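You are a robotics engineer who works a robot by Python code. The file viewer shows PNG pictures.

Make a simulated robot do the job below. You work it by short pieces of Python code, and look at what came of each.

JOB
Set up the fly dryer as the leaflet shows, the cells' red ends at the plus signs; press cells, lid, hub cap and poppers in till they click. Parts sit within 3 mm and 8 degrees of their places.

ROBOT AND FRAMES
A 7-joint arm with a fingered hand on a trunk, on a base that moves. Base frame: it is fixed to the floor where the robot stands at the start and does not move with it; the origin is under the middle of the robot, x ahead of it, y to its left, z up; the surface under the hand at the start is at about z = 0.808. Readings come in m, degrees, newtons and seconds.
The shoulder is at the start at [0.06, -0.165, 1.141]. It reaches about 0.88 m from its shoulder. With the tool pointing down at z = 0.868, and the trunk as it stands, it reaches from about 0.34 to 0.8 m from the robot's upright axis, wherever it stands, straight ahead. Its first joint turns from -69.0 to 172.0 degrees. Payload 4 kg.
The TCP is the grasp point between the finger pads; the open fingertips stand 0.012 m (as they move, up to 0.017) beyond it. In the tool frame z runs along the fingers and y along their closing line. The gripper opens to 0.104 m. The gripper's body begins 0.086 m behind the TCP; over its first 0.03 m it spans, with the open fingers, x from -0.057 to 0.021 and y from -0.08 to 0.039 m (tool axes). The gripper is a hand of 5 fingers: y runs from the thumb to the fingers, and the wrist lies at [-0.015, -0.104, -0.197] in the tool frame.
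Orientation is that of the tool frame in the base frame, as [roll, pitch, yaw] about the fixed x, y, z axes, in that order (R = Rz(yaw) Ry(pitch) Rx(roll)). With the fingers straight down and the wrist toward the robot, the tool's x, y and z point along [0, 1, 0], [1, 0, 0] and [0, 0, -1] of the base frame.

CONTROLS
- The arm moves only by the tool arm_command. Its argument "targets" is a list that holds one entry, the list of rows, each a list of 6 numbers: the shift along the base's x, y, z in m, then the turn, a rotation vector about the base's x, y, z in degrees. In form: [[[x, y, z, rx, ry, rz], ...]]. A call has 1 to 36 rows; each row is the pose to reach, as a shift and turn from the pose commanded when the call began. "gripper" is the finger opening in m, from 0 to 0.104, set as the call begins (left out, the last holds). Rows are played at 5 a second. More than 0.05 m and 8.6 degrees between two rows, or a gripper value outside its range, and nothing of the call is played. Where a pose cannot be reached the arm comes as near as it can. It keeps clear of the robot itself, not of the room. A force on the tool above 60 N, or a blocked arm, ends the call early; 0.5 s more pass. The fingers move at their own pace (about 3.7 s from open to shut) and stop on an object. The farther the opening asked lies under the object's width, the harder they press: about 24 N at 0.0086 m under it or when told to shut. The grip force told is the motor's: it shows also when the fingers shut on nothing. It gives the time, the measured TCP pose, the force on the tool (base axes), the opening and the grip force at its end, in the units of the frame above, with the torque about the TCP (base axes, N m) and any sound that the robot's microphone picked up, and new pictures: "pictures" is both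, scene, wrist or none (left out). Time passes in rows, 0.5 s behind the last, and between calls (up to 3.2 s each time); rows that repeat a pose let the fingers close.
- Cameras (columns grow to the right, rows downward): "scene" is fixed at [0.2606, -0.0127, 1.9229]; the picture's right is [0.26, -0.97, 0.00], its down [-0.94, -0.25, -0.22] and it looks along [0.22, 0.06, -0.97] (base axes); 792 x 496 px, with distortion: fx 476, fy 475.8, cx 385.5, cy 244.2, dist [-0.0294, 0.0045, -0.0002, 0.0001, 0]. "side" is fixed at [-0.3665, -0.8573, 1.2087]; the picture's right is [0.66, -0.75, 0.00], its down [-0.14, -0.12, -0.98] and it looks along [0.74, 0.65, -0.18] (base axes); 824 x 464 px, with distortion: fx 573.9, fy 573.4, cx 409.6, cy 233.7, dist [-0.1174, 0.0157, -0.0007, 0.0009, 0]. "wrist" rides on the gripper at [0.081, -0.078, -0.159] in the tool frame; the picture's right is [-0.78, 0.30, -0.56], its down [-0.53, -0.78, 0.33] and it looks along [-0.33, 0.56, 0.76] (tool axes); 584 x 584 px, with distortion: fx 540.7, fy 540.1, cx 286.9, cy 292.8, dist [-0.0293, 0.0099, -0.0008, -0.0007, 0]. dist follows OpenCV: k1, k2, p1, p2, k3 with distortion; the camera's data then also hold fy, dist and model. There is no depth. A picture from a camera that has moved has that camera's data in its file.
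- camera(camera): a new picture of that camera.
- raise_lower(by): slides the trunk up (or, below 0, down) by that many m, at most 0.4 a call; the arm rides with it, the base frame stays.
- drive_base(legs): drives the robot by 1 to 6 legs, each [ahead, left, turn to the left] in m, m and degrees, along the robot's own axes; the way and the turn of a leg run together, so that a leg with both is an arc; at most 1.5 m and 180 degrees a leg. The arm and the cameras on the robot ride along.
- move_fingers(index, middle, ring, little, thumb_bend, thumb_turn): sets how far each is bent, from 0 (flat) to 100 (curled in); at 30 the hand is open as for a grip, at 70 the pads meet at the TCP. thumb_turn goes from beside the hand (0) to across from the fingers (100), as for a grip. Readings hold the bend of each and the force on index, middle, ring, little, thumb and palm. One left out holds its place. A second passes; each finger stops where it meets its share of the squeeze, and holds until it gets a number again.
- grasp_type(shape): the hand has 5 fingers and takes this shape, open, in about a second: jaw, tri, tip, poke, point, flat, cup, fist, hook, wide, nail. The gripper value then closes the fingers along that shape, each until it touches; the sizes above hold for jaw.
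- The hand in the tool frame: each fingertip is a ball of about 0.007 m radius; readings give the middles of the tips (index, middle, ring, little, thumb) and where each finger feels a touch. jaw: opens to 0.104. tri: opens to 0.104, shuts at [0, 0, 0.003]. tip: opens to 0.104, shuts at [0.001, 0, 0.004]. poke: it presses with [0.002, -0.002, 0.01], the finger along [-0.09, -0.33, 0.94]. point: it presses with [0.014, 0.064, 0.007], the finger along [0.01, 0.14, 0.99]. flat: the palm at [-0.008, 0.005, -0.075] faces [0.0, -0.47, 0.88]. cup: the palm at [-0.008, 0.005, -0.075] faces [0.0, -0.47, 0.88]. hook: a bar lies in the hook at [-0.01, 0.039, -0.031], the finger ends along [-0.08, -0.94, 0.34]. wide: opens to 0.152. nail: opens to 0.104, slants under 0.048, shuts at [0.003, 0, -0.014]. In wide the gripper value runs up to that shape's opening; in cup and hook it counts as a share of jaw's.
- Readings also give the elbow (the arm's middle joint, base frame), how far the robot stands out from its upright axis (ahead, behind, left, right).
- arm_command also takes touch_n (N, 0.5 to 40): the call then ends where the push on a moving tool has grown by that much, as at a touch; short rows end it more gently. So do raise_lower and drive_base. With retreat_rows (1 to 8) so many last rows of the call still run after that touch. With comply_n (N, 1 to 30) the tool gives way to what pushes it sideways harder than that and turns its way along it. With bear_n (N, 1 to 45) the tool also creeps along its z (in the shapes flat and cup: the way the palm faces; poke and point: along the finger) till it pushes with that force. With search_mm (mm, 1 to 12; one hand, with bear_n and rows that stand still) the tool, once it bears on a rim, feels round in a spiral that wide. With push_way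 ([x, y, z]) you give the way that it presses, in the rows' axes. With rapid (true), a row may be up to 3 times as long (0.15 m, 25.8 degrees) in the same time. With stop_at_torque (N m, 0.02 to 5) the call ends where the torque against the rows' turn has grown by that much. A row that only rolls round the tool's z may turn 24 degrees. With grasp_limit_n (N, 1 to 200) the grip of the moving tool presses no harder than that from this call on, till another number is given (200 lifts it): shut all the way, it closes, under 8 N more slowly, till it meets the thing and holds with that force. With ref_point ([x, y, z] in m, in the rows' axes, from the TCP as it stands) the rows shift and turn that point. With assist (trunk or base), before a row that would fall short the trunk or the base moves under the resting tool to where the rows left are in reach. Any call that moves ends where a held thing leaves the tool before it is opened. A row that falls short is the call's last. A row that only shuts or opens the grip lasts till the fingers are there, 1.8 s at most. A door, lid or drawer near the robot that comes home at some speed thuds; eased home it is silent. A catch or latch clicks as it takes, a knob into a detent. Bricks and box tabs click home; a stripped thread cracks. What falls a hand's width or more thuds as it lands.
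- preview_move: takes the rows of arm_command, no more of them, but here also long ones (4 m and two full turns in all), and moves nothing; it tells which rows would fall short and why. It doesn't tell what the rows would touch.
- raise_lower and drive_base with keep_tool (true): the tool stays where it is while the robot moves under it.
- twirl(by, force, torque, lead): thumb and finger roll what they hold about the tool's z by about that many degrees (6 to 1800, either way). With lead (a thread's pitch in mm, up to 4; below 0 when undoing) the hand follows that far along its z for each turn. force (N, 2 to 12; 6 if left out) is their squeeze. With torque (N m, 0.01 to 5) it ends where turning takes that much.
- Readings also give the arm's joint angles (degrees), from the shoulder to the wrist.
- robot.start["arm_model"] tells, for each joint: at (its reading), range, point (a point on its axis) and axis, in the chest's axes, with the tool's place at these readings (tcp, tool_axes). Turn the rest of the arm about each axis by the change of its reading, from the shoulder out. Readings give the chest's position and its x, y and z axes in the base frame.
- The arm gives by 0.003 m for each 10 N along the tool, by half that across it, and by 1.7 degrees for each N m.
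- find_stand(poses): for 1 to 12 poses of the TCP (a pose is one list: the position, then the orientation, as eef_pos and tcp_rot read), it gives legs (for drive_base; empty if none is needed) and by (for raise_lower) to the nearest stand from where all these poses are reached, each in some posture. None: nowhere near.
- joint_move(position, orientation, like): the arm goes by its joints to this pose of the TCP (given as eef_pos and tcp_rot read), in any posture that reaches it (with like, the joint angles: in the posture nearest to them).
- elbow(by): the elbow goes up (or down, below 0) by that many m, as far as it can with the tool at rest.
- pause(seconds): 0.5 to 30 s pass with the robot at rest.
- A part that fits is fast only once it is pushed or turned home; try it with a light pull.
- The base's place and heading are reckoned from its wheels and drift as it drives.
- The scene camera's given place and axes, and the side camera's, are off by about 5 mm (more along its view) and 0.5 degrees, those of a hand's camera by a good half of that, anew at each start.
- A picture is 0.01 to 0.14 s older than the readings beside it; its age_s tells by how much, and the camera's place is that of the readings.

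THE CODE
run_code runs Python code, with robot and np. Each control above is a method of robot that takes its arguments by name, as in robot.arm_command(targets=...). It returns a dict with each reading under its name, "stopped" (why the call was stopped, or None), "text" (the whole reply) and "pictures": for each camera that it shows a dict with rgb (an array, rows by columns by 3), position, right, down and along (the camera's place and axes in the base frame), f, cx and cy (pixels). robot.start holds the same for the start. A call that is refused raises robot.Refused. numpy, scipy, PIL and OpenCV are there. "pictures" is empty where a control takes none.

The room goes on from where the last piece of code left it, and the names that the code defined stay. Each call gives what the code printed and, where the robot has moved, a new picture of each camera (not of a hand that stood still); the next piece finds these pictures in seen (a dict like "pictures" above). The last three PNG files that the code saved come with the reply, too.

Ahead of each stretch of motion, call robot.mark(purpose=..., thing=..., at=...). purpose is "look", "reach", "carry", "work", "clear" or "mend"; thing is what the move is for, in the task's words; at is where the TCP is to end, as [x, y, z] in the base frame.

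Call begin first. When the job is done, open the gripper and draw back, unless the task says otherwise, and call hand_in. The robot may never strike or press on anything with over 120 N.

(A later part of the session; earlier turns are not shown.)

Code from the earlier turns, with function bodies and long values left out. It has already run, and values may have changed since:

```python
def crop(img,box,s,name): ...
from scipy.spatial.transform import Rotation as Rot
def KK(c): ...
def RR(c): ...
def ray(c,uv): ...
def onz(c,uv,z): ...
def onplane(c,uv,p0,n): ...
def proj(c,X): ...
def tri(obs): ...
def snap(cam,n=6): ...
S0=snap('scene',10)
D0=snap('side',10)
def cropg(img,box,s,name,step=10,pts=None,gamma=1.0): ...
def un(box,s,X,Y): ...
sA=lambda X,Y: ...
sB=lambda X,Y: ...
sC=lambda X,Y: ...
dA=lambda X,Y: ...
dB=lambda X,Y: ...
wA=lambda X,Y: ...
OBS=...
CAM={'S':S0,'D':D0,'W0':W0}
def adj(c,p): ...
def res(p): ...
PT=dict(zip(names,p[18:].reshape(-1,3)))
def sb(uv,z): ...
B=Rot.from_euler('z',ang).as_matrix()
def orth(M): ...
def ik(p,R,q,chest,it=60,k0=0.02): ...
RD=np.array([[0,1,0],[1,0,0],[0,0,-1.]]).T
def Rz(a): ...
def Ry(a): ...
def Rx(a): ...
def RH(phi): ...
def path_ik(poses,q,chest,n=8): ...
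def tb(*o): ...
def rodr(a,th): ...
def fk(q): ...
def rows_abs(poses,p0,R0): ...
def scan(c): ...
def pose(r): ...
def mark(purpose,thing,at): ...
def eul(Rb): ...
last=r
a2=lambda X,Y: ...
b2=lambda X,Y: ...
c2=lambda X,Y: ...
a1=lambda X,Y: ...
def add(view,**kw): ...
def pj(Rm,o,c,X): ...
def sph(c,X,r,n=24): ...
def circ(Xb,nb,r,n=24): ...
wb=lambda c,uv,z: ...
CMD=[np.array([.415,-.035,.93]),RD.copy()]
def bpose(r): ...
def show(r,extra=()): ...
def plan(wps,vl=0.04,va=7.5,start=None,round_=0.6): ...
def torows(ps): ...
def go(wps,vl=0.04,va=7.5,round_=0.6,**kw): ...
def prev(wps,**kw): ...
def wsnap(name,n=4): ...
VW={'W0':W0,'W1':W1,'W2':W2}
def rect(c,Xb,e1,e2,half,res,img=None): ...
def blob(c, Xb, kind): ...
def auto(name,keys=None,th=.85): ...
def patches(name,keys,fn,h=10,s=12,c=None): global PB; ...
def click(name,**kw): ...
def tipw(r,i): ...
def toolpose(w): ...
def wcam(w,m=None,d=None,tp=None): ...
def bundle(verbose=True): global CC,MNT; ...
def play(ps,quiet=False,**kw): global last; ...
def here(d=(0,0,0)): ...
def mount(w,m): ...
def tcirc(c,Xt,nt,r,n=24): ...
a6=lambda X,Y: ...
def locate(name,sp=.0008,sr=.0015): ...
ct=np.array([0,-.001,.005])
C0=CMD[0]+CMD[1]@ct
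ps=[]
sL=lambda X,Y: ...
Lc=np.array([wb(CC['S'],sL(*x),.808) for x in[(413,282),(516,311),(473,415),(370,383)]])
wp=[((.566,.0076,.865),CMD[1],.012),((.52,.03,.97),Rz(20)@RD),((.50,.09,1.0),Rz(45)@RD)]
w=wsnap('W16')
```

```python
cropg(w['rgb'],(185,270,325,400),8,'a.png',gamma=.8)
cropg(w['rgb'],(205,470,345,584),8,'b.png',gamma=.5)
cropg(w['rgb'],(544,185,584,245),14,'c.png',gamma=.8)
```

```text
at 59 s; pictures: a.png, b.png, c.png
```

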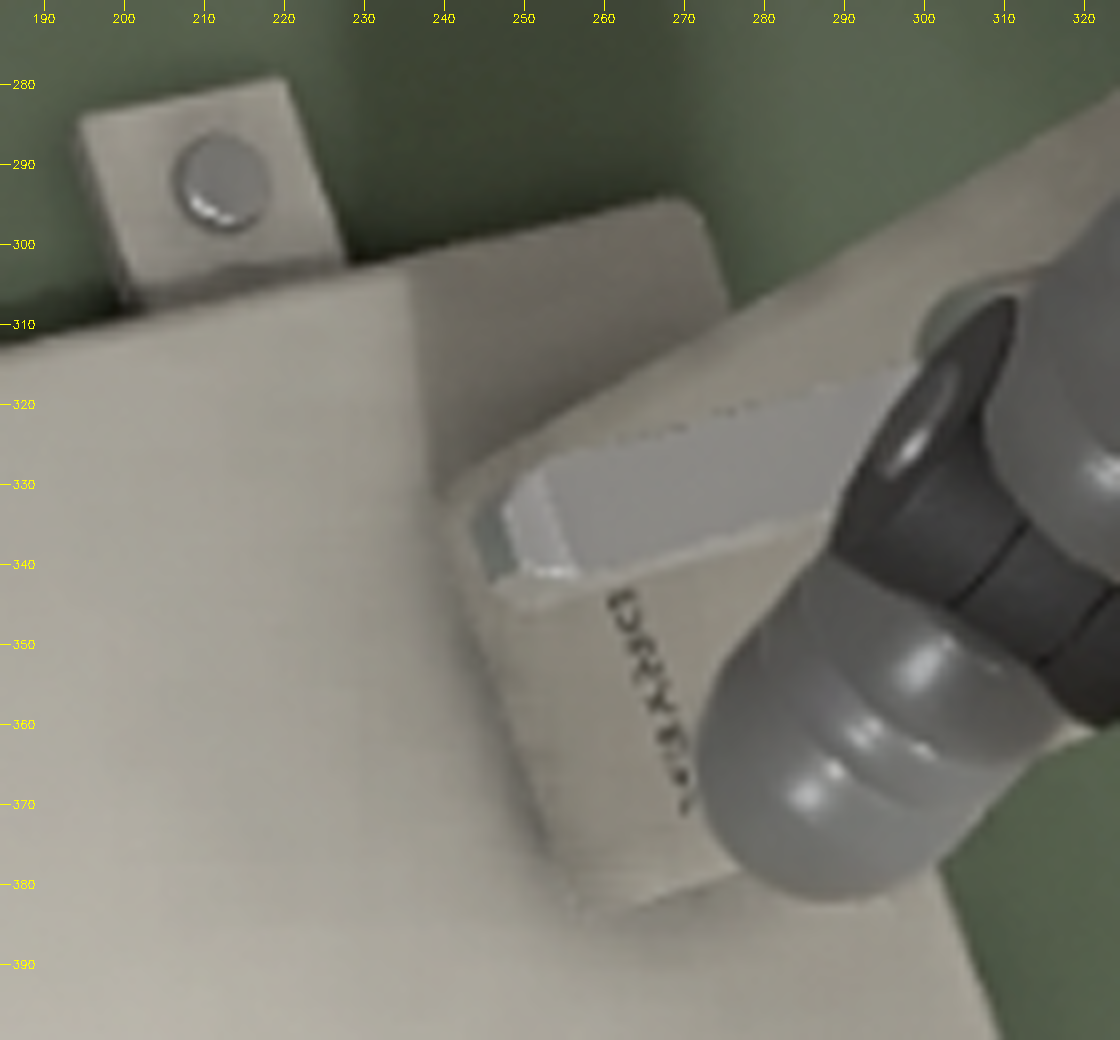

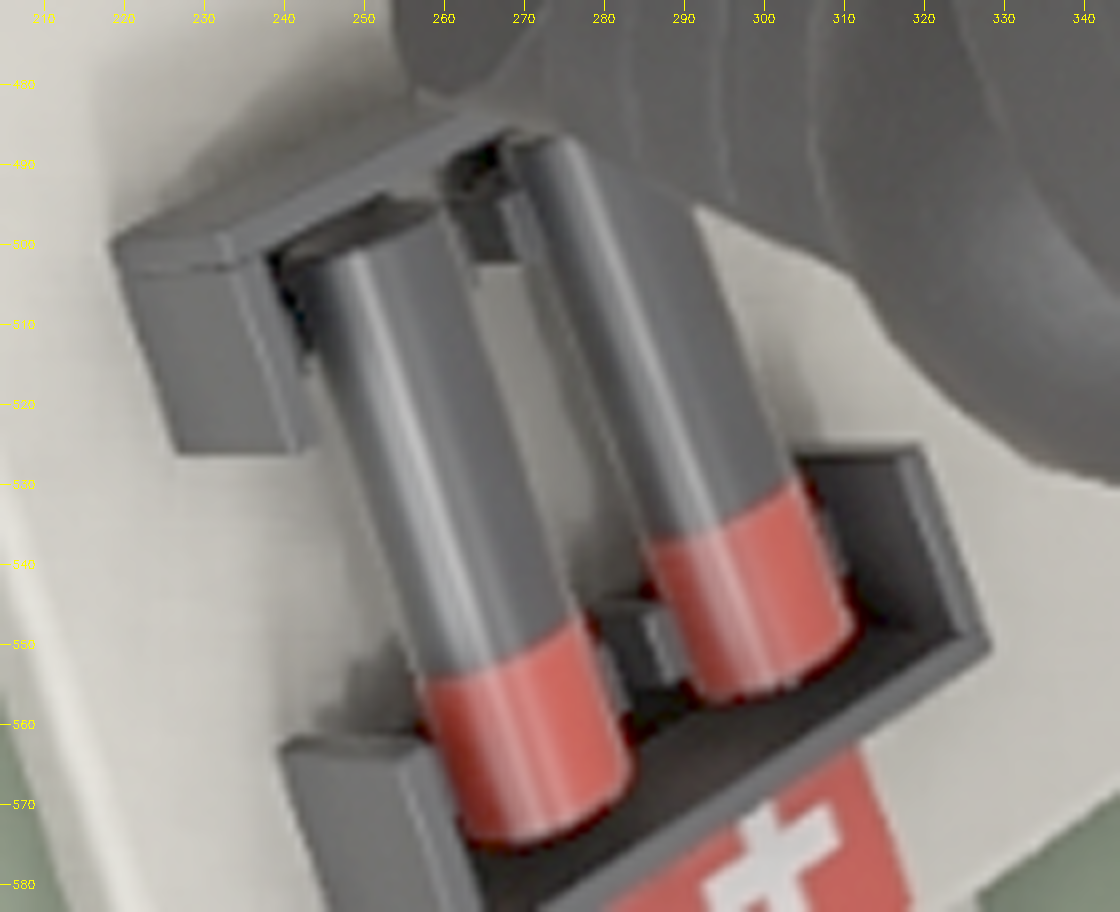

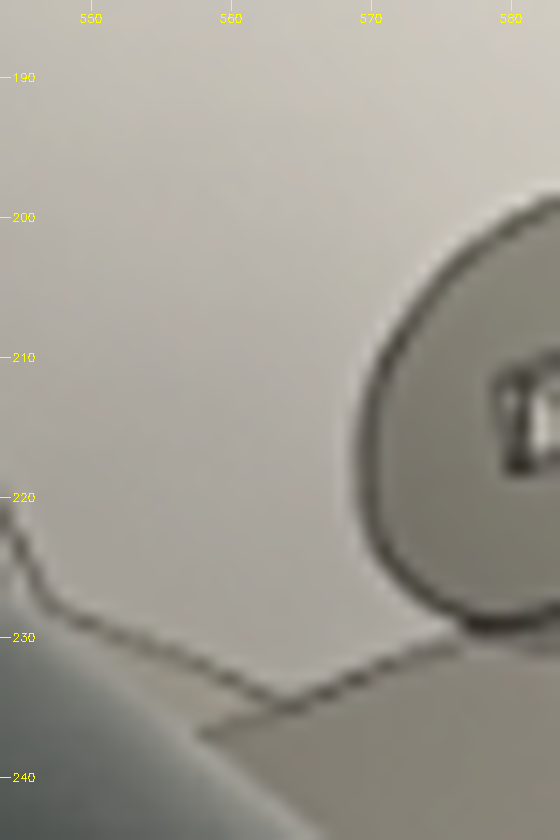

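```python
a16=lambda X,Y: un((185,270),8,X,Y); b16=lambda X,Y: un((205,470),8,X,Y); c16=lambda X,Y: un((200,0),3.4,X,Y)
CAM['W16']=VW['W16'];CAM['W13']=VW['W13']
add('W16',screwL=a16(224,181),shaft=a16(491,548),kb_nl=b16(106,243),kb_nl2=b16(177,455),kb_nr2=b16(276,748),k_fr2=b16(921,443),k_fr=b16(995,648),k_nl=b16(220,232),r_nr=c16(76,624),r_fr=c16(244,616),r_fl=c16(166,408))
add('S',screwL=sA(112,372),r_nr=sL(1003,486),r_fr=sL(1051,395),r_fl=sL(937,345))
bundle(False)
for k in('shaft','screwL','screwR','r_nr','r_fr','k_fl','k_nr'): print(k,B.T@PT[k],{v:np.round(proj(CC[v],PT[k])[0]-u,1).tolist() for v,u in OBS[k].items() if v in CC})
zs=PT['shaft'][2]
print([wb(CC['W16'],a16(*x),zs+.004) for x in[(540,460),(580,575),(910,365),(835,513)]])
d=B@np.array([.10,.28,0]); print(d)
pre=last
r=robot.drive_base(legs=[[float(d[0]),float(d[1]),0]]); last=r; print(r['text'])
```

```text
cost 49.70694534540604 mount [ 0.001   0.0013  0.0025  0.0037 -0.0018  0.0042] sd [0.0005 0.0004 0.0008 0.0017 0.0014 0.0015] pt sd [0.002  0.0012 0.0024]
S [-0.0031  0.0012 -0.0006  0.003  -0.0028 -0.0007] 
D [ 0.001  -0.002  -0.0007 -0.003  -0.0038 -0.0026] 
W0 [-0.0001 -0.0001  0.0001 -0.0003  0.0004  0.0003] 
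W1 [ 0.0001  0.0001 -0.0001  0.0003 -0.0004  0.0006] 
W2 [-0.0003 -0.0006 -0.0003 -0.0001  0.0005  0.0001] 
W3 [ 0.0006 -0.      0.0001 -0.0004 -0.0006 -0.0001] [ 0.     -0.0012  0.0008]
W4 [-0.0006 -0.0003  0.     -0.0005 -0.0003 -0.0005] [-0.0005 -0.0013  0.0001]
W5 [ 0.      0.0007  0.0002  0.0001 -0.0006  0.0007] [0.0006 0.0002 0.0003]
W6 [ 0.0011 -0.0006  0.0003 -0.     -0.0001 -0.0005] [ 0.0009  0.0002 -0.0004]
W9 [ 0.0004  0.0006 -0.0003  0.0001 -0.0001 -0.0004] [ 0.0011 -0.0009  0.0004]
W10 [-0.      0.0002  0.0007 -0.0001  0.0002 -0.    ] [ 0.0006 -0.0008  0.0016]
W11 [ 0.0004 -0.0003  0.0001 -0.0001 -0.0003  0.0004] [ 0.001  -0.0011  0.0001]
W12 [-0.0006 -0.0002 -0.0003  0.0002 -0.0003  0.0004] [ 0.0012 -0.0005 -0.0004]
W16 [-0.0004  0.     -0.0001  0.0016  0.0014 -0.0017] [ 0.0014 -0.001  -0.0002]
W13 [-0.0003  0.0005 -0.0005 -0.0005  0.0003  0.0005] [ 0.0003 -0.0004 -0.0007]
tip W3 [-0.3378 -4.8027]
tip W3 [-1.0829 -1.67  ]
tip W2 [-2.2421  1.1434]
tip D [0.3387 0.3471]
tip D [0.4807 0.7979]
tip D [0.2731 0.813 ]
tip D [-0.1825 -0.7399]
tip D [-0.2538 -0.1362]
shaft [0.5453 0.1227 0.9247] {'S': [-0.3, 0.4], 'D': [-0.4, 0.5], 'W16': [0.2, -0.0]}
screwL [0.6079 0.1792 0.8077] {'W16': [0.0, 0.0], 'S': [-0.0, -0.0]}
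screwR [ 0.6073 -0.059   0.8072] {'S': [0.1, 0.1], 'D': [0.5, -0.1], 'W0': [-0.1, -0.0], 'W2': [-0.1, 0.0]}
r_nr [0.6508 0.2699 0.8099] {'W16': [-0.0, -0.0], 'S': [0.0, -0.0]}
r_fr [0.706  0.2702 0.808 ] {'W16': [0.0, 0.0], 'S': [-0.1, 0.0]}
k_fl [0.6112 0.0379 0.8333] {'W2': [-0.1, -0.1], 'S': [0.0, -0.2], 'D': [0.0, -0.4], 'W3': [0.1, 0.2], 'W6': [0.0, 0.1], 'W13': [-0.1, -0.1]}
k_nr [ 0.5545 -0.0224  0.8332] {'W2': [-0.2, -0.1], 'W3': [0.0, 0.1], 'W6': [0.1, -0.0]}
[array([0.5484, 0.1269, 0.9287]), array([0.5482, 0.119 , 0.9287]), array([0.5802, 0.1265, 0.9287]), array([0.5695, 0.1181, 0.9287])]
[0.1493 0.2571 0.    ]
t: 61.2
eef_pos: [0.6592, 0.252, 0.9991]
tcp_rot: [-179.7, -0.2, 124.0]
contact_force: [0.5, -0.1, -0.1]
torque: [0.01, 0.01, 0.01]
finger_gap: 0.0155
grasp_force: 0.0
shape: tip
bend: [63.0, 93.0, 95.0, 96.0, 63.0, 100.0]
finger forces: [0.1, 0.0, 0.1, 0.1, 0.0, 0.0]
fingertips: [[0.0008, 0.0154, 0.004], [-0.009, -0.0024, -0.0463], [-0.0251, -0.0057, -0.056], [-0.0374, -0.0079, -0.0622], [0.0013, -0.016, 0.0032]]
joint angles: [33.1, 24.0, -39.6, 113.1, 33.4, -84.0, 16.1]
elbow: [0.391, -0.0368, 1.0552]
trunk travel left (down, up): [-0.806, 0.104]
robot x, y, heading: [0.1514, 0.2557, -0.2]
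stands out: [0.564, 0.24, 0.24, 0.368]
chest position: [0.153, 0.2554, 1.3113]
chest axes: [[1.0, -0.006, -0.0025], [0.006, 1.0, 0.0015], [0.0025, -0.0016, 1.0]]
at 61 s; pictures: scene, wrist, side
```

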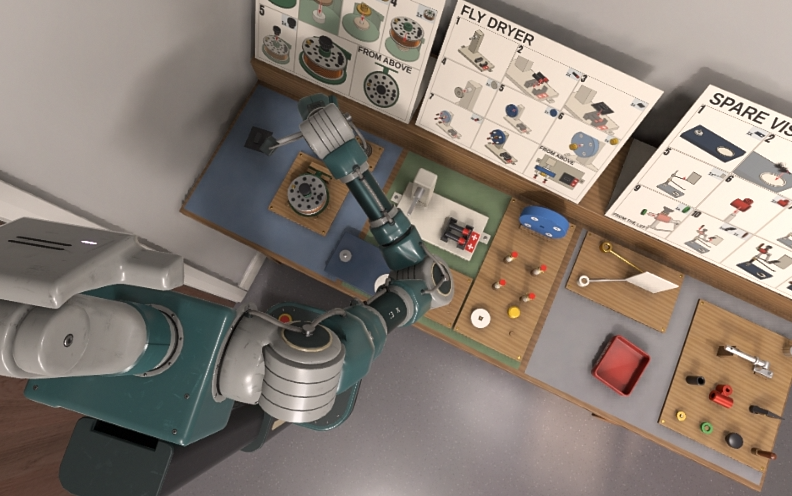

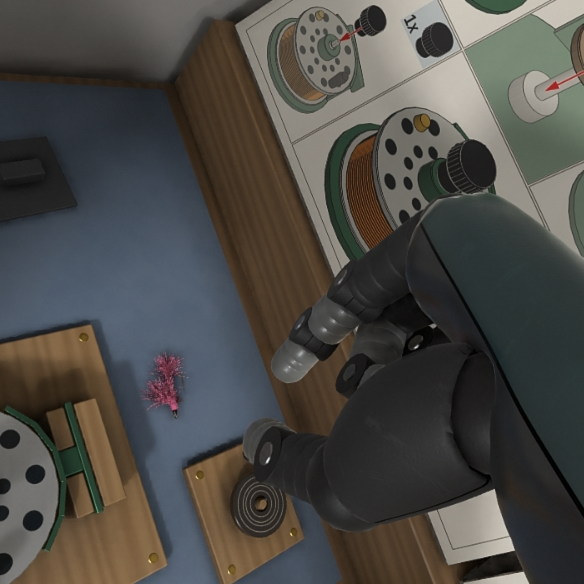

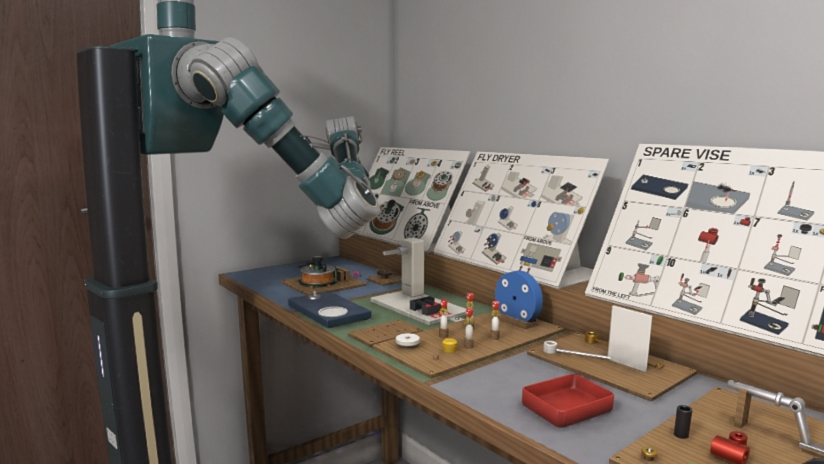

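```python
CMD[0],CMD[1]=bpose(last)
print(CMD[0],np.degrees(Rot.from_matrix(CMD[1]@(Rz(45)@RD).T).as_rotvec()))
w=wsnap('W17'); c=wcam(w)
print(B.T@c['tool'][0],np.degrees(Rot.from_matrix(B.T@c['tool'][1]@(Rz(45)@RD).T).as_rotvec()))
for k,u in(('r_nr',(231.3,569.5)),('r_fr',(293,532))): print(k,wb(c,u,.8093),wb(CC['W16'],OBS[k]['W16'],.8093))
print('lid corners',wb(c,(47,137),.807),wb(c,(77,204),.807))
RL=Rz(97.8)@RD
wp=[((.597,.52,.94),Rz(85)@RD),((.5957,.561,.86),RL)]
prev(wp+[((.5957,.561,.82),RL)])
q=path_ik([(str(i),x[0],x[1]) for i,x in enumerate(wp)]+[('g',(.5957,.561,.82),RL)],last['joint angles'],np.array(last['chest position']))
cropg(w['rgb'],(0,120,100,240),8,'a.png',gamma=.5)
```

```text
[0.6024 0.3677 0.9991] [-0.0691  0.3539 -0.5195]
[0.6017 0.3669 0.9995] [-0.0732  0.379  -0.4857]
r_nr [0.6497 0.2709 0.8093] [0.6513 0.2702 0.8093]
r_fr [0.7034 0.271  0.8093] [0.7048 0.2696 0.8093]
lid corners [0.6219 0.5938 0.807 ] [0.628  0.5397 0.807 ]
12 every row is in reach
fingertips at the last pose, as now bent (base frame): [[0.687, 0.458, 0.817], [0.696, 0.439, 0.868], [0.712, 0.436, 0.877], [0.724, 0.433, 0.883], [0.686, 0.427, 0.818]]
0 [ 46.   9. -55.  81.  57. -67. -23.] 0.0 0.0 [0.447  0.139  1.0871]
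1 [ 48.  -0. -61.  56.  68. -59. -48.] 0.0 0.0 [0.444  0.1973 1.0933]
g [ 48.  -3. -63.  48.  71. -54. -54.] 0.0 0.0 [0.4376 0.2097 1.0902]
at 61 s; pictures: scene, wrist, side, a.png
```

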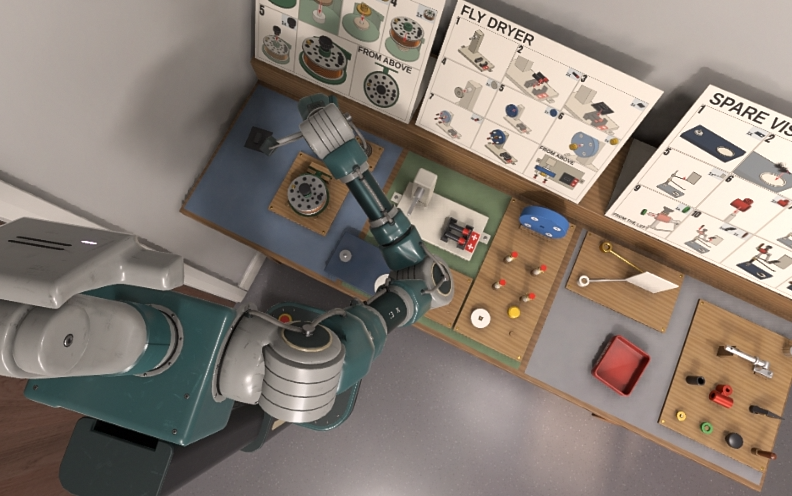

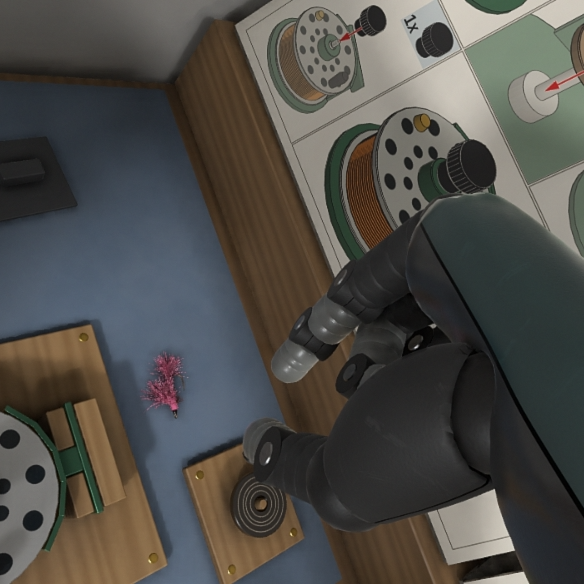

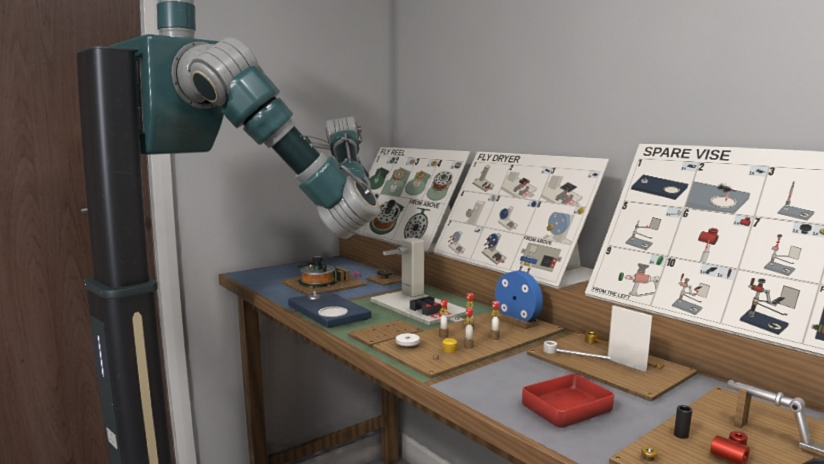

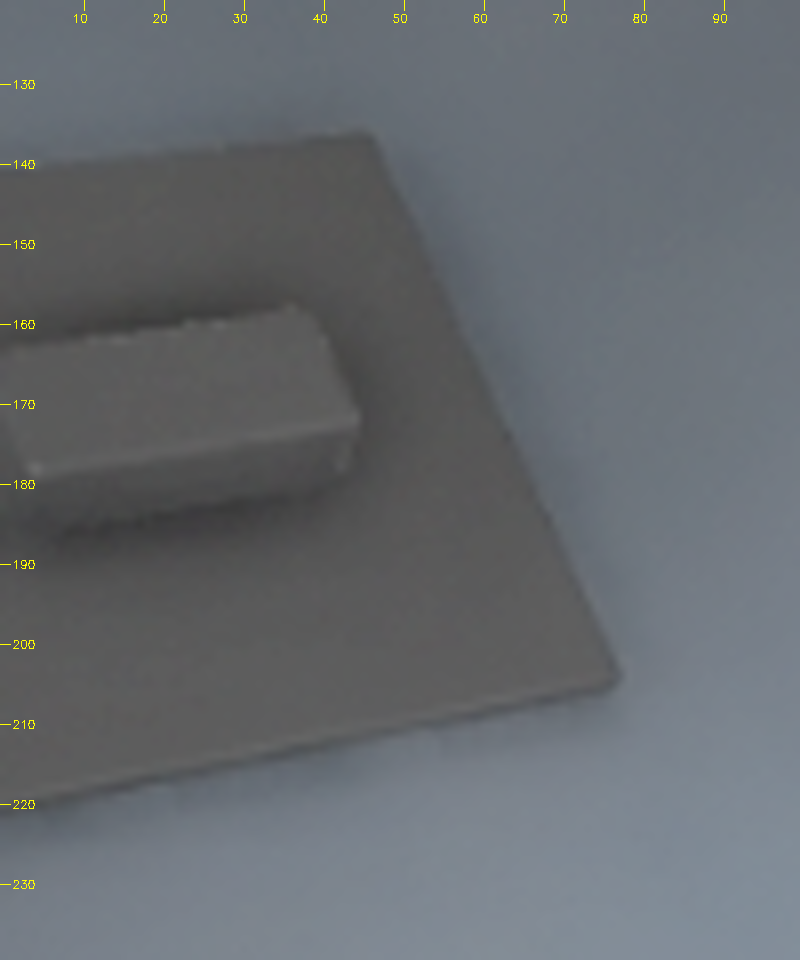

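```python
r=robot.grasp_type(shape='tri'); last=r; print(r['fingertips'])
wp=[((.597,.51,.94),Rz(85)@RD),((.594,.559,.858),RL,.025)]
r=go(wp,vl=.03,gripper=.032)
w=wsnap('W18'); print(r['fingertips'])
cropg(w['rgb'],(120,290,400,550),4.5,'a.png',step=20,gamma=.5)
```

```text
[[0.0087, 0.0576, 0.0032], [-0.0087, 0.0528, 0.004], [-0.0251, -0.0057, -0.056], [-0.0374, -0.0079, -0.0622], [-0.0001, -0.0589, 0.0012]]
t 65.1 p [0.5941 0.5591 0.8582] dp [0.0001 0.0001 0.0002] dR [ 0.1 -0.2 -0. ] F [ 0.  -0.2  0. ] T [-0.    0.02  0.05] gap 0.0321 gf 0.0 stopped None
  q [46.5, -1.3, -58.1, 57.4, 64.0, -60.8, -48.5] elbow [0.4354 0.1959 1.0826] tips [0.0097, 0.0229, 0.0034] [-0.0082, 0.0227, 0.0043] [-0.0003, -0.0227, 0.0031] ff [0.0, 0.1, 0.1, 0.0, 0.0, 0.1] bend [58.0, 58.0, 95.0, 96.0, 58.0, 100.0]
  > joints allow a turn about the tool's z of: [100.0, -30.0]
[[0.0097, 0.0229, 0.0034], [-0.0082, 0.0227, 0.0043], [-0.0245, -0.0068, -0.0556], [-0.0362, -0.0076, -0.0617], [-0.0003, -0.0227, 0.0031]]
at 65 s; pictures: scene, wrist, side, a.png
```

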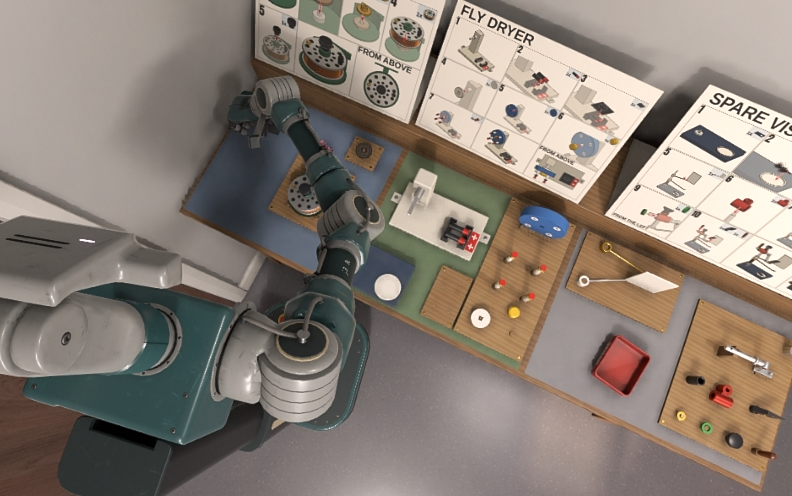

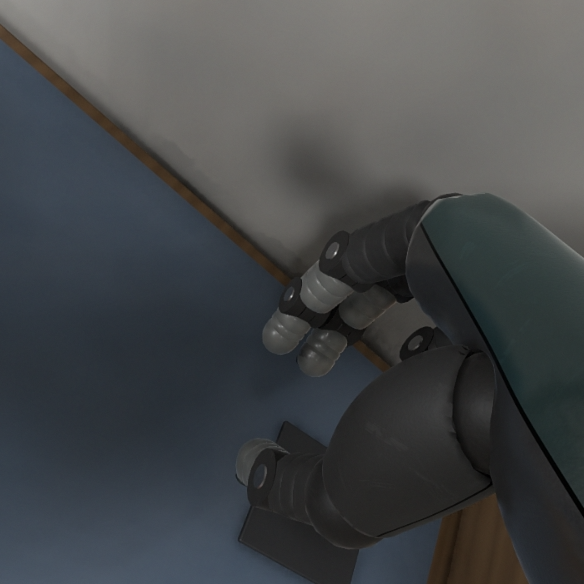

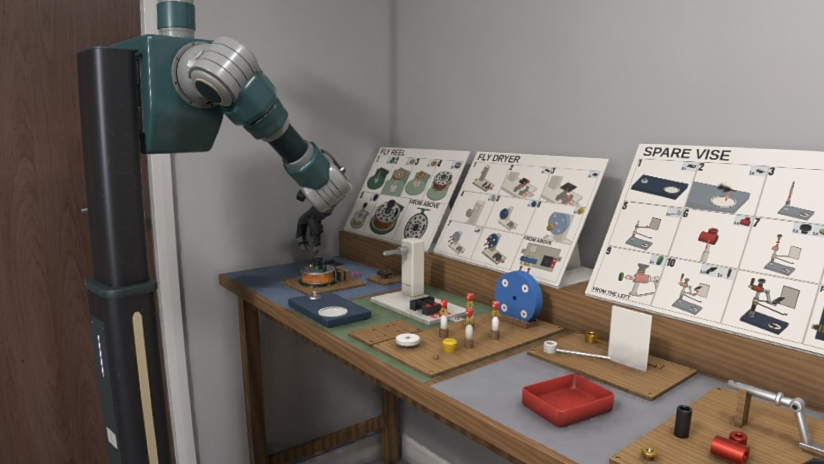

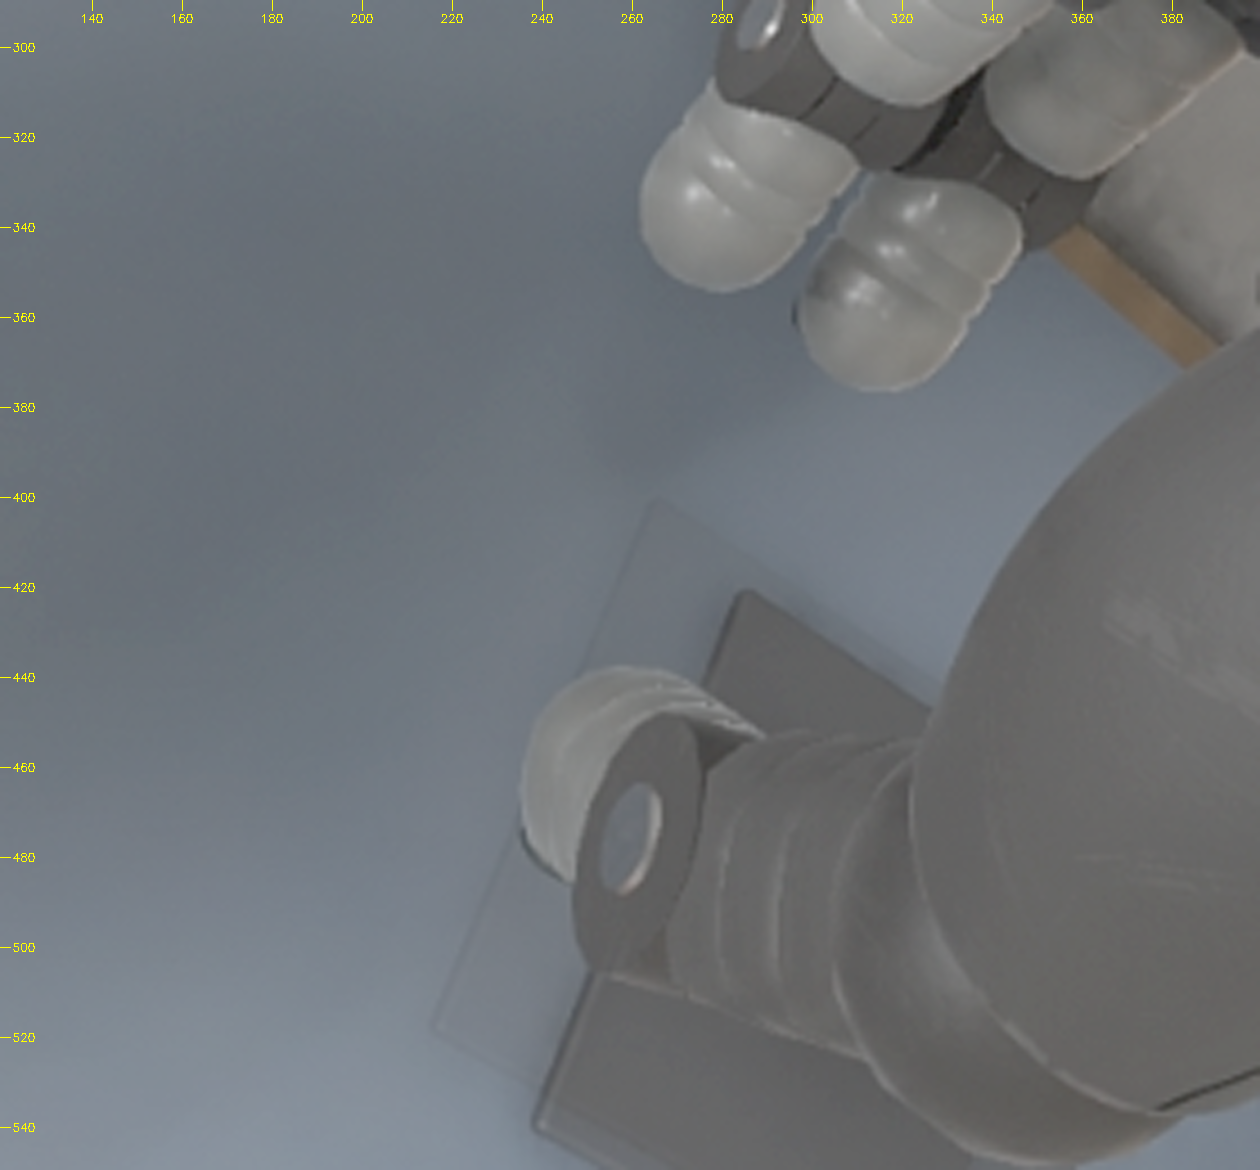

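```python
c=wcam(w); a18=lambda X,Y: un((120,290),4.5,X,Y)
print(B.T@c['tool'][0],B.T@c['tool'][1],B.T@c['position'])
for z in(.807,): print([wb(c,x,z) for x in[a18(742,588),a18(533,1128)]],[wb(c,a18(*x),z) for x in[(655,497),(430,1027)]])
print(proj(c,Lc@B.T))
print('wall',[wb(c,x,.804) for x in[(5,25),(270,260)]])
S2=snap('scene',6); D2=snap('side',6)
cropg(S2['rgb'],(200,80,320,190),9,'a.png',gamma=.6)
cropg(D2['rgb'],(270,200,370,300),10,'b.png',gamma=.6)
cropg(w['rgb'],(190,380,420,584),5,'c.png',step=20,gamma=.5)
```

```text
[0.5935 0.5586 0.8584] [[-0.9909 -0.1349  0.0031]
 [-0.1349  0.9909  0.0012]
 [-0.0032  0.0008 -1.    ]] [0.5226 0.4714 1.0156]
[array([0.6224, 0.5788, 0.807 ]), array([0.6267, 0.5238, 0.807 ])] [array([0.6092, 0.5809, 0.807 ]), array([0.6133, 0.526 , 0.807 ])]
[[295.1239 393.6278]
 [258.3789 513.2965]
 [132.5745 450.3919]
 [191.2739 330.0512]]
wall [array([0.4156, 0.6489, 0.804 ]), array([0.577 , 0.6477, 0.804 ])]
at 65 s; pictures: a.png, b.png, c.png
```

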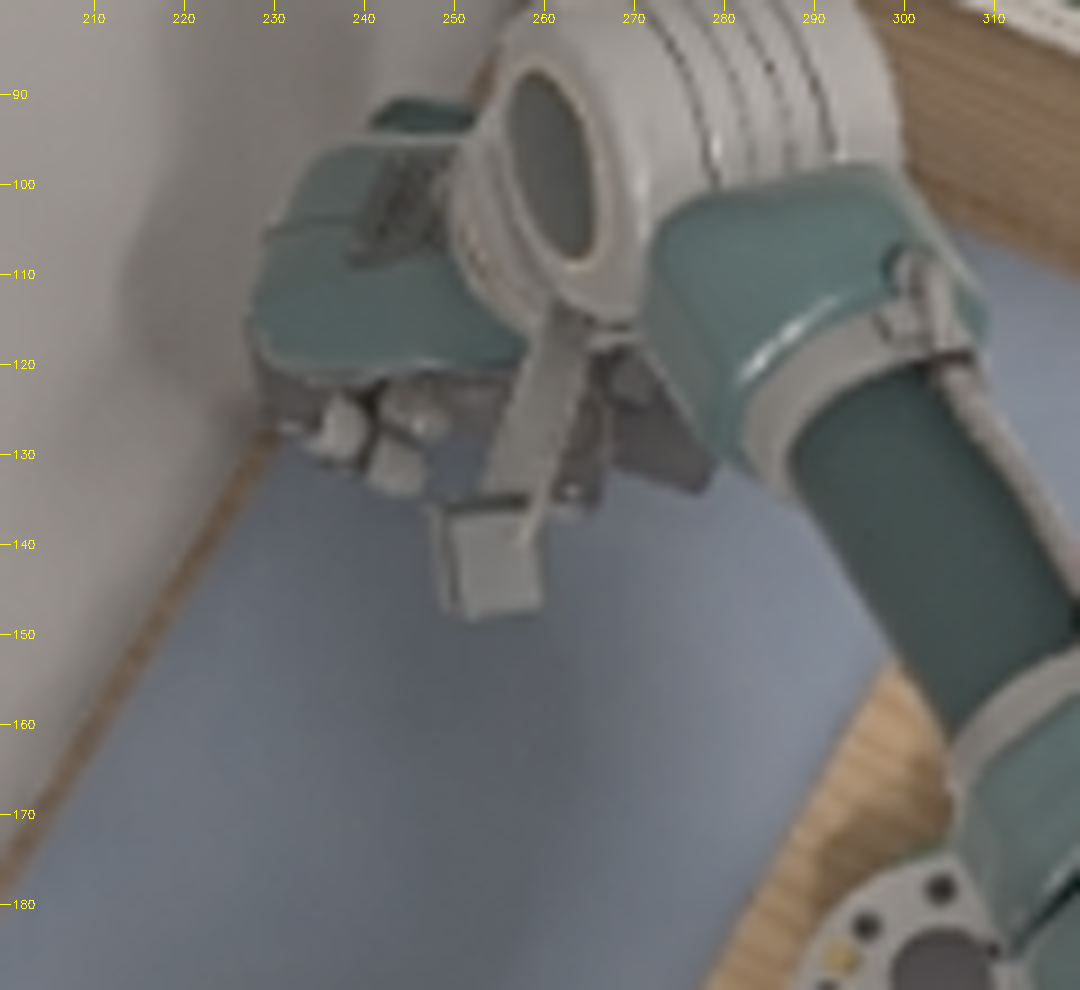

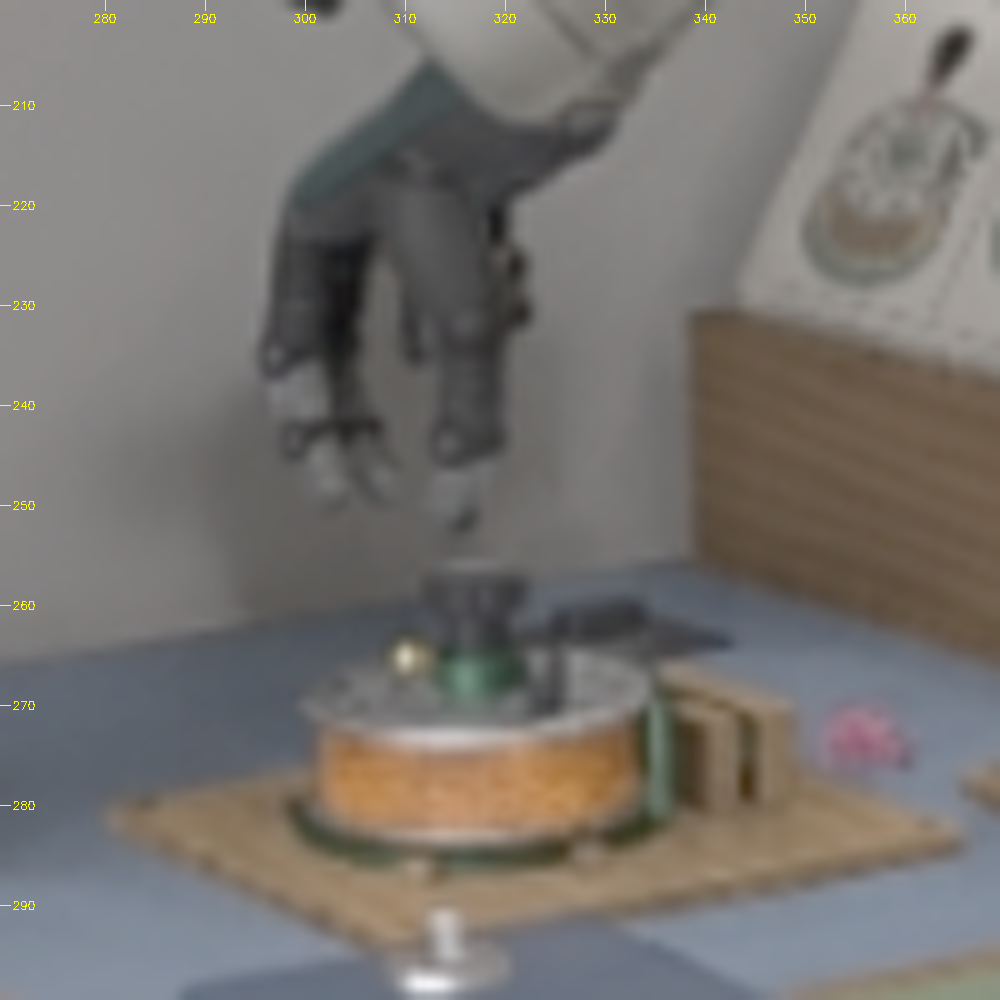

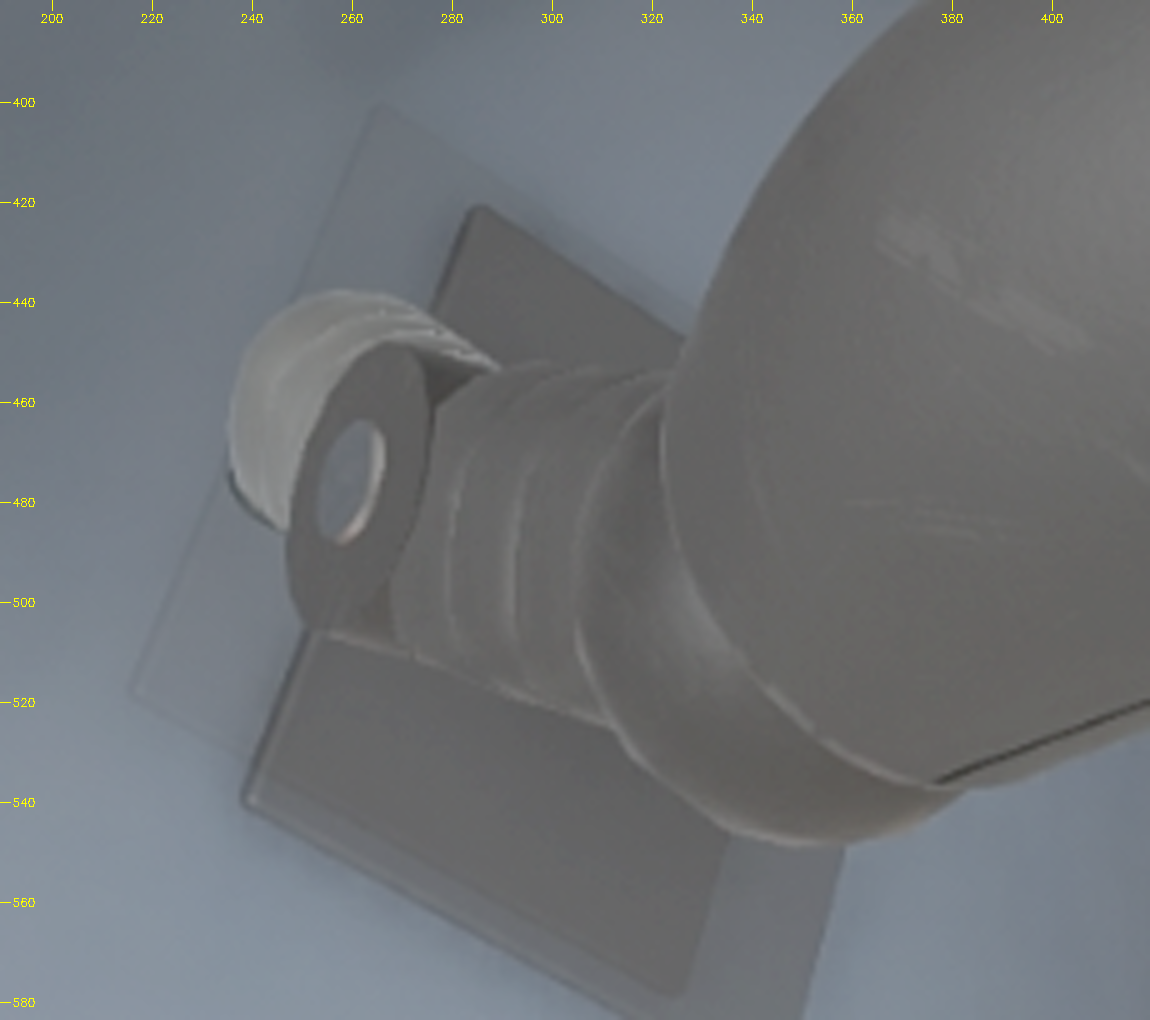

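```python
w=wsnap('W19',6); c=wcam(w)
cropg(w['rgb'],(220,400,380,584),7,'c.png',step=20,gamma=.5)
RL=Rz(94.5)@RD
prev([((.6545,.5537,.85),RL),((.6545,.5537,.819),RL)])
for dz in(0,-.05,-.08):
    q=path_ik([('h',(.6545,.5537,.85),RL),('g',(.6545,.5537,.819),RL)],last['joint angles'],np.array(last['chest position'])+[0,0,dz])
```

```text
5 every row is in reach
fingertips at the last pose, as now bent (base frame): [[0.737, 0.449, 0.816], [0.755, 0.447, 0.816], [0.768, 0.415, 0.875], [0.779, 0.413, 0.882], [0.741, 0.402, 0.817]]
h [ 53.  -6. -57.  37.  73. -57. -60.] 0.0 0.0 [0.4547 0.2325 1.1207]
g [ 54. -10. -58.  26.  77. -53. -68.] 0.0 0.0 [0.4489 0.2548 1.1259]
h [ 55.  -2. -58.  48.  71. -62. -51.] 0.0 0.0 [0.4663 0.2116 1.0774]
g [ 55.  -4. -60.  42.  75. -58. -56.] 0.0 0.0 [0.4621 0.221  1.0755]
h [ 57.  -1. -58.  52.  71. -64. -47.] 0.0 0.0 [0.4732 0.2039 1.0548]
g [ 56.  -1. -61.  48.  74. -60. -51.] 0.0 0.0 [0.4698 0.2093 1.0516]
at 65 s; pictures: scene, wrist, side, c.png
```

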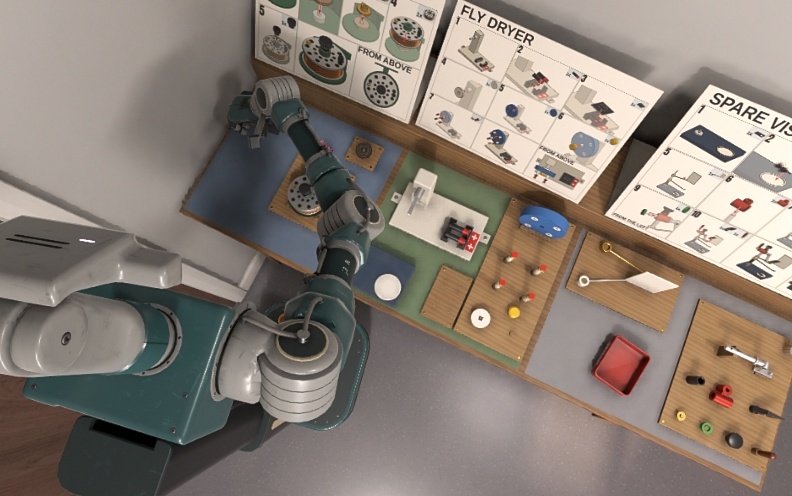

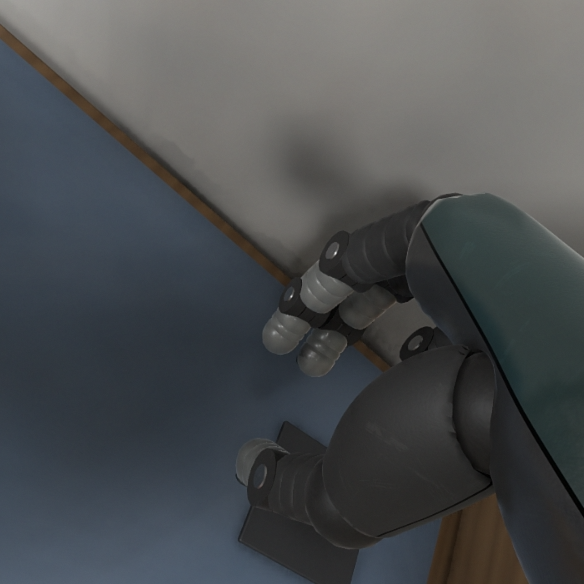

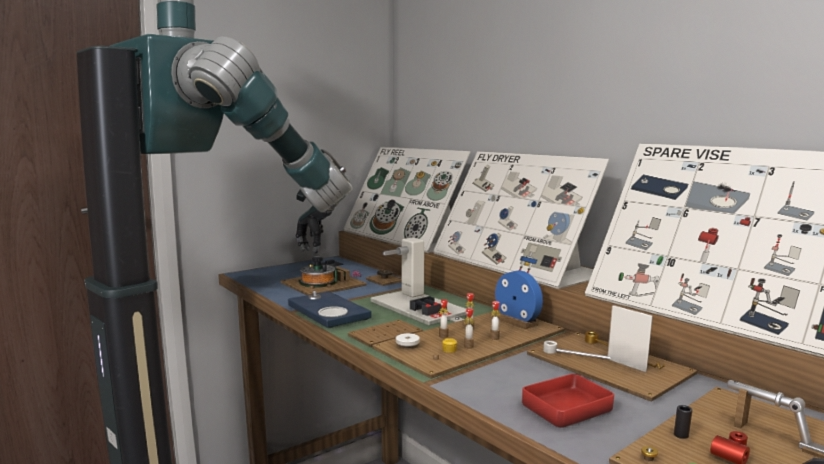

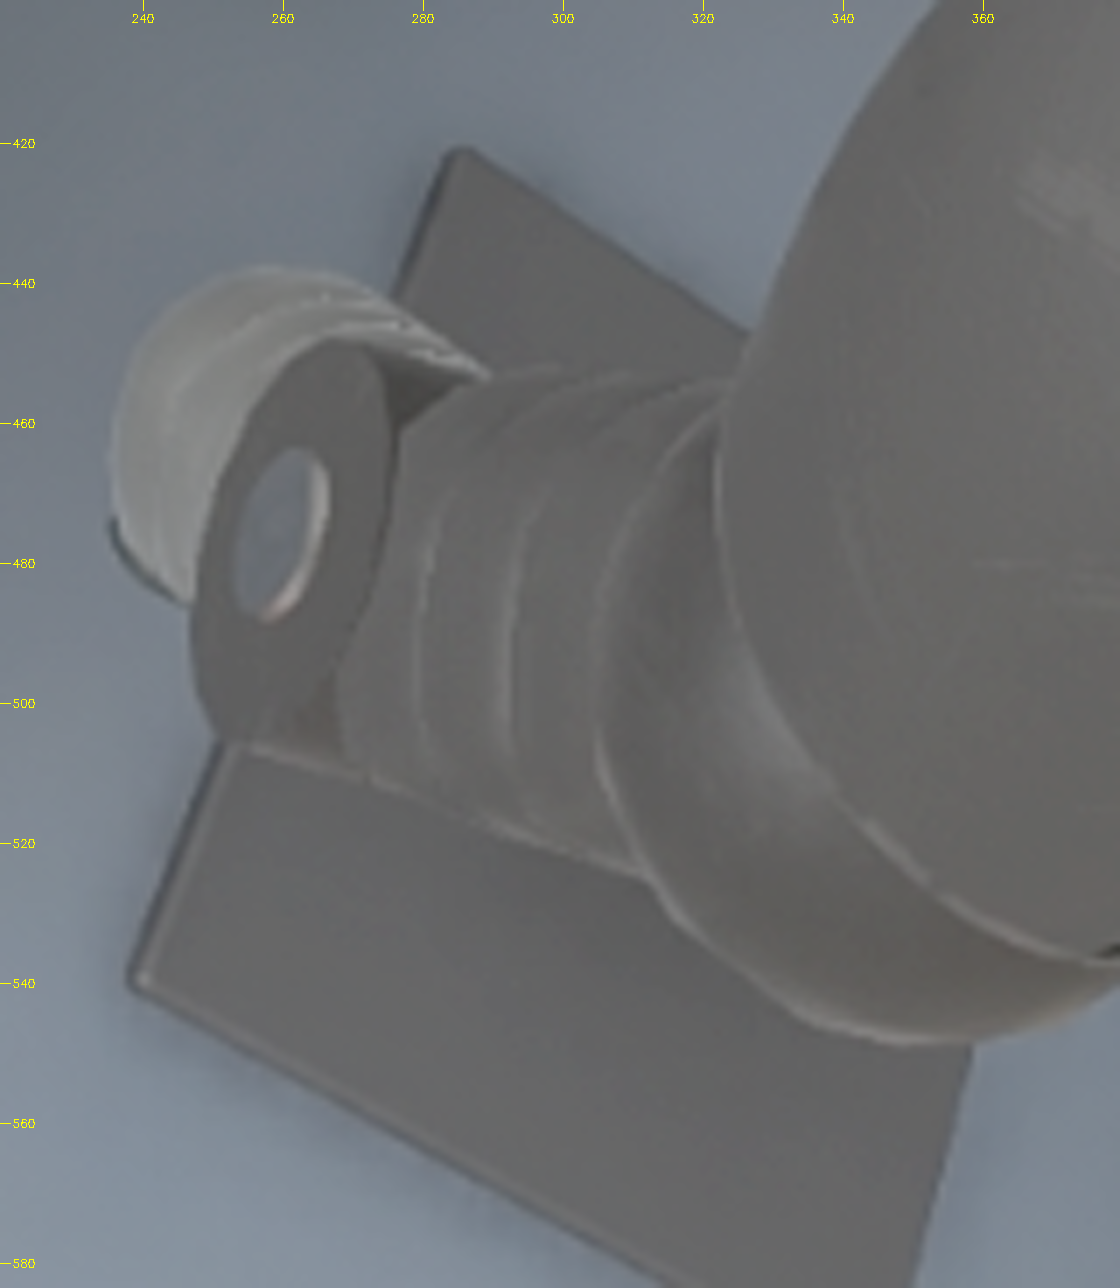

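```python
a19=lambda X,Y: un((220,400),7,X,Y)
E=[wb(c,a19(*x),.8065) for x in[(466,143),(138,988),(748,330),(665,1283),(975,1050),(918,1280)]]; print(np.array(E))
print([np.degrees(np.arctan2(*(E[j]-E[i])[1::-1])) for i,j in((0,2),(1,3),(1,0),(5,4))])
mark('reach','lid',(.6545,.5537,.818))
r=go([((.64,.555,.852),Rz(95.3)@RD),((.6545,.554,.836),RL)],vl=.015)
w=wsnap('W20'); c=wcam(w)
cropg(w['rgb'],(130,310,350,520),5.5,'a.png',step=20,gamma=.5)
```

```text
[[0.6233 0.5797 0.8065]
 [0.6275 0.524  0.8065]
 [0.6485 0.5817 0.8065]
 [0.6685 0.5269 0.8065]
 [0.6851 0.5502 0.8065]
 [0.6865 0.5358 0.8065]]
[np.float64(4.404066505277366), np.float64(4.036074233722443), np.float64(94.3166109583146), np.float64(95.34423231296196)]
t 67.7 p [0.6526 0.5542 0.8369] dp [-0.0019  0.0002  0.0009] dR [0.1 0.1 0.1] F [-1.  -0.3 -0.4] T [-0.02 -0.    0.02] gap 0.0321 gf 0.1 stopped None
  q [57.2, -6.4, -70.4, 32.4, 86.9, -51.8, -62.1] elbow [0.4608 0.236  1.1345] tips [0.0097, 0.0229, 0.0034] [-0.0082, 0.0227, 0.0043] [-0.0003, -0.0227, 0.0031] ff [0.0, 0.1, 0.0, 0.1, 0.1, 0.1] bend [58.0, 58.0, 95.0, 96.0, 58.0, 100.0]
  > joints allow a turn about the tool's z of: [120.0, 0.0]
at 68 s; pictures: scene, wrist, side, a.png
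```

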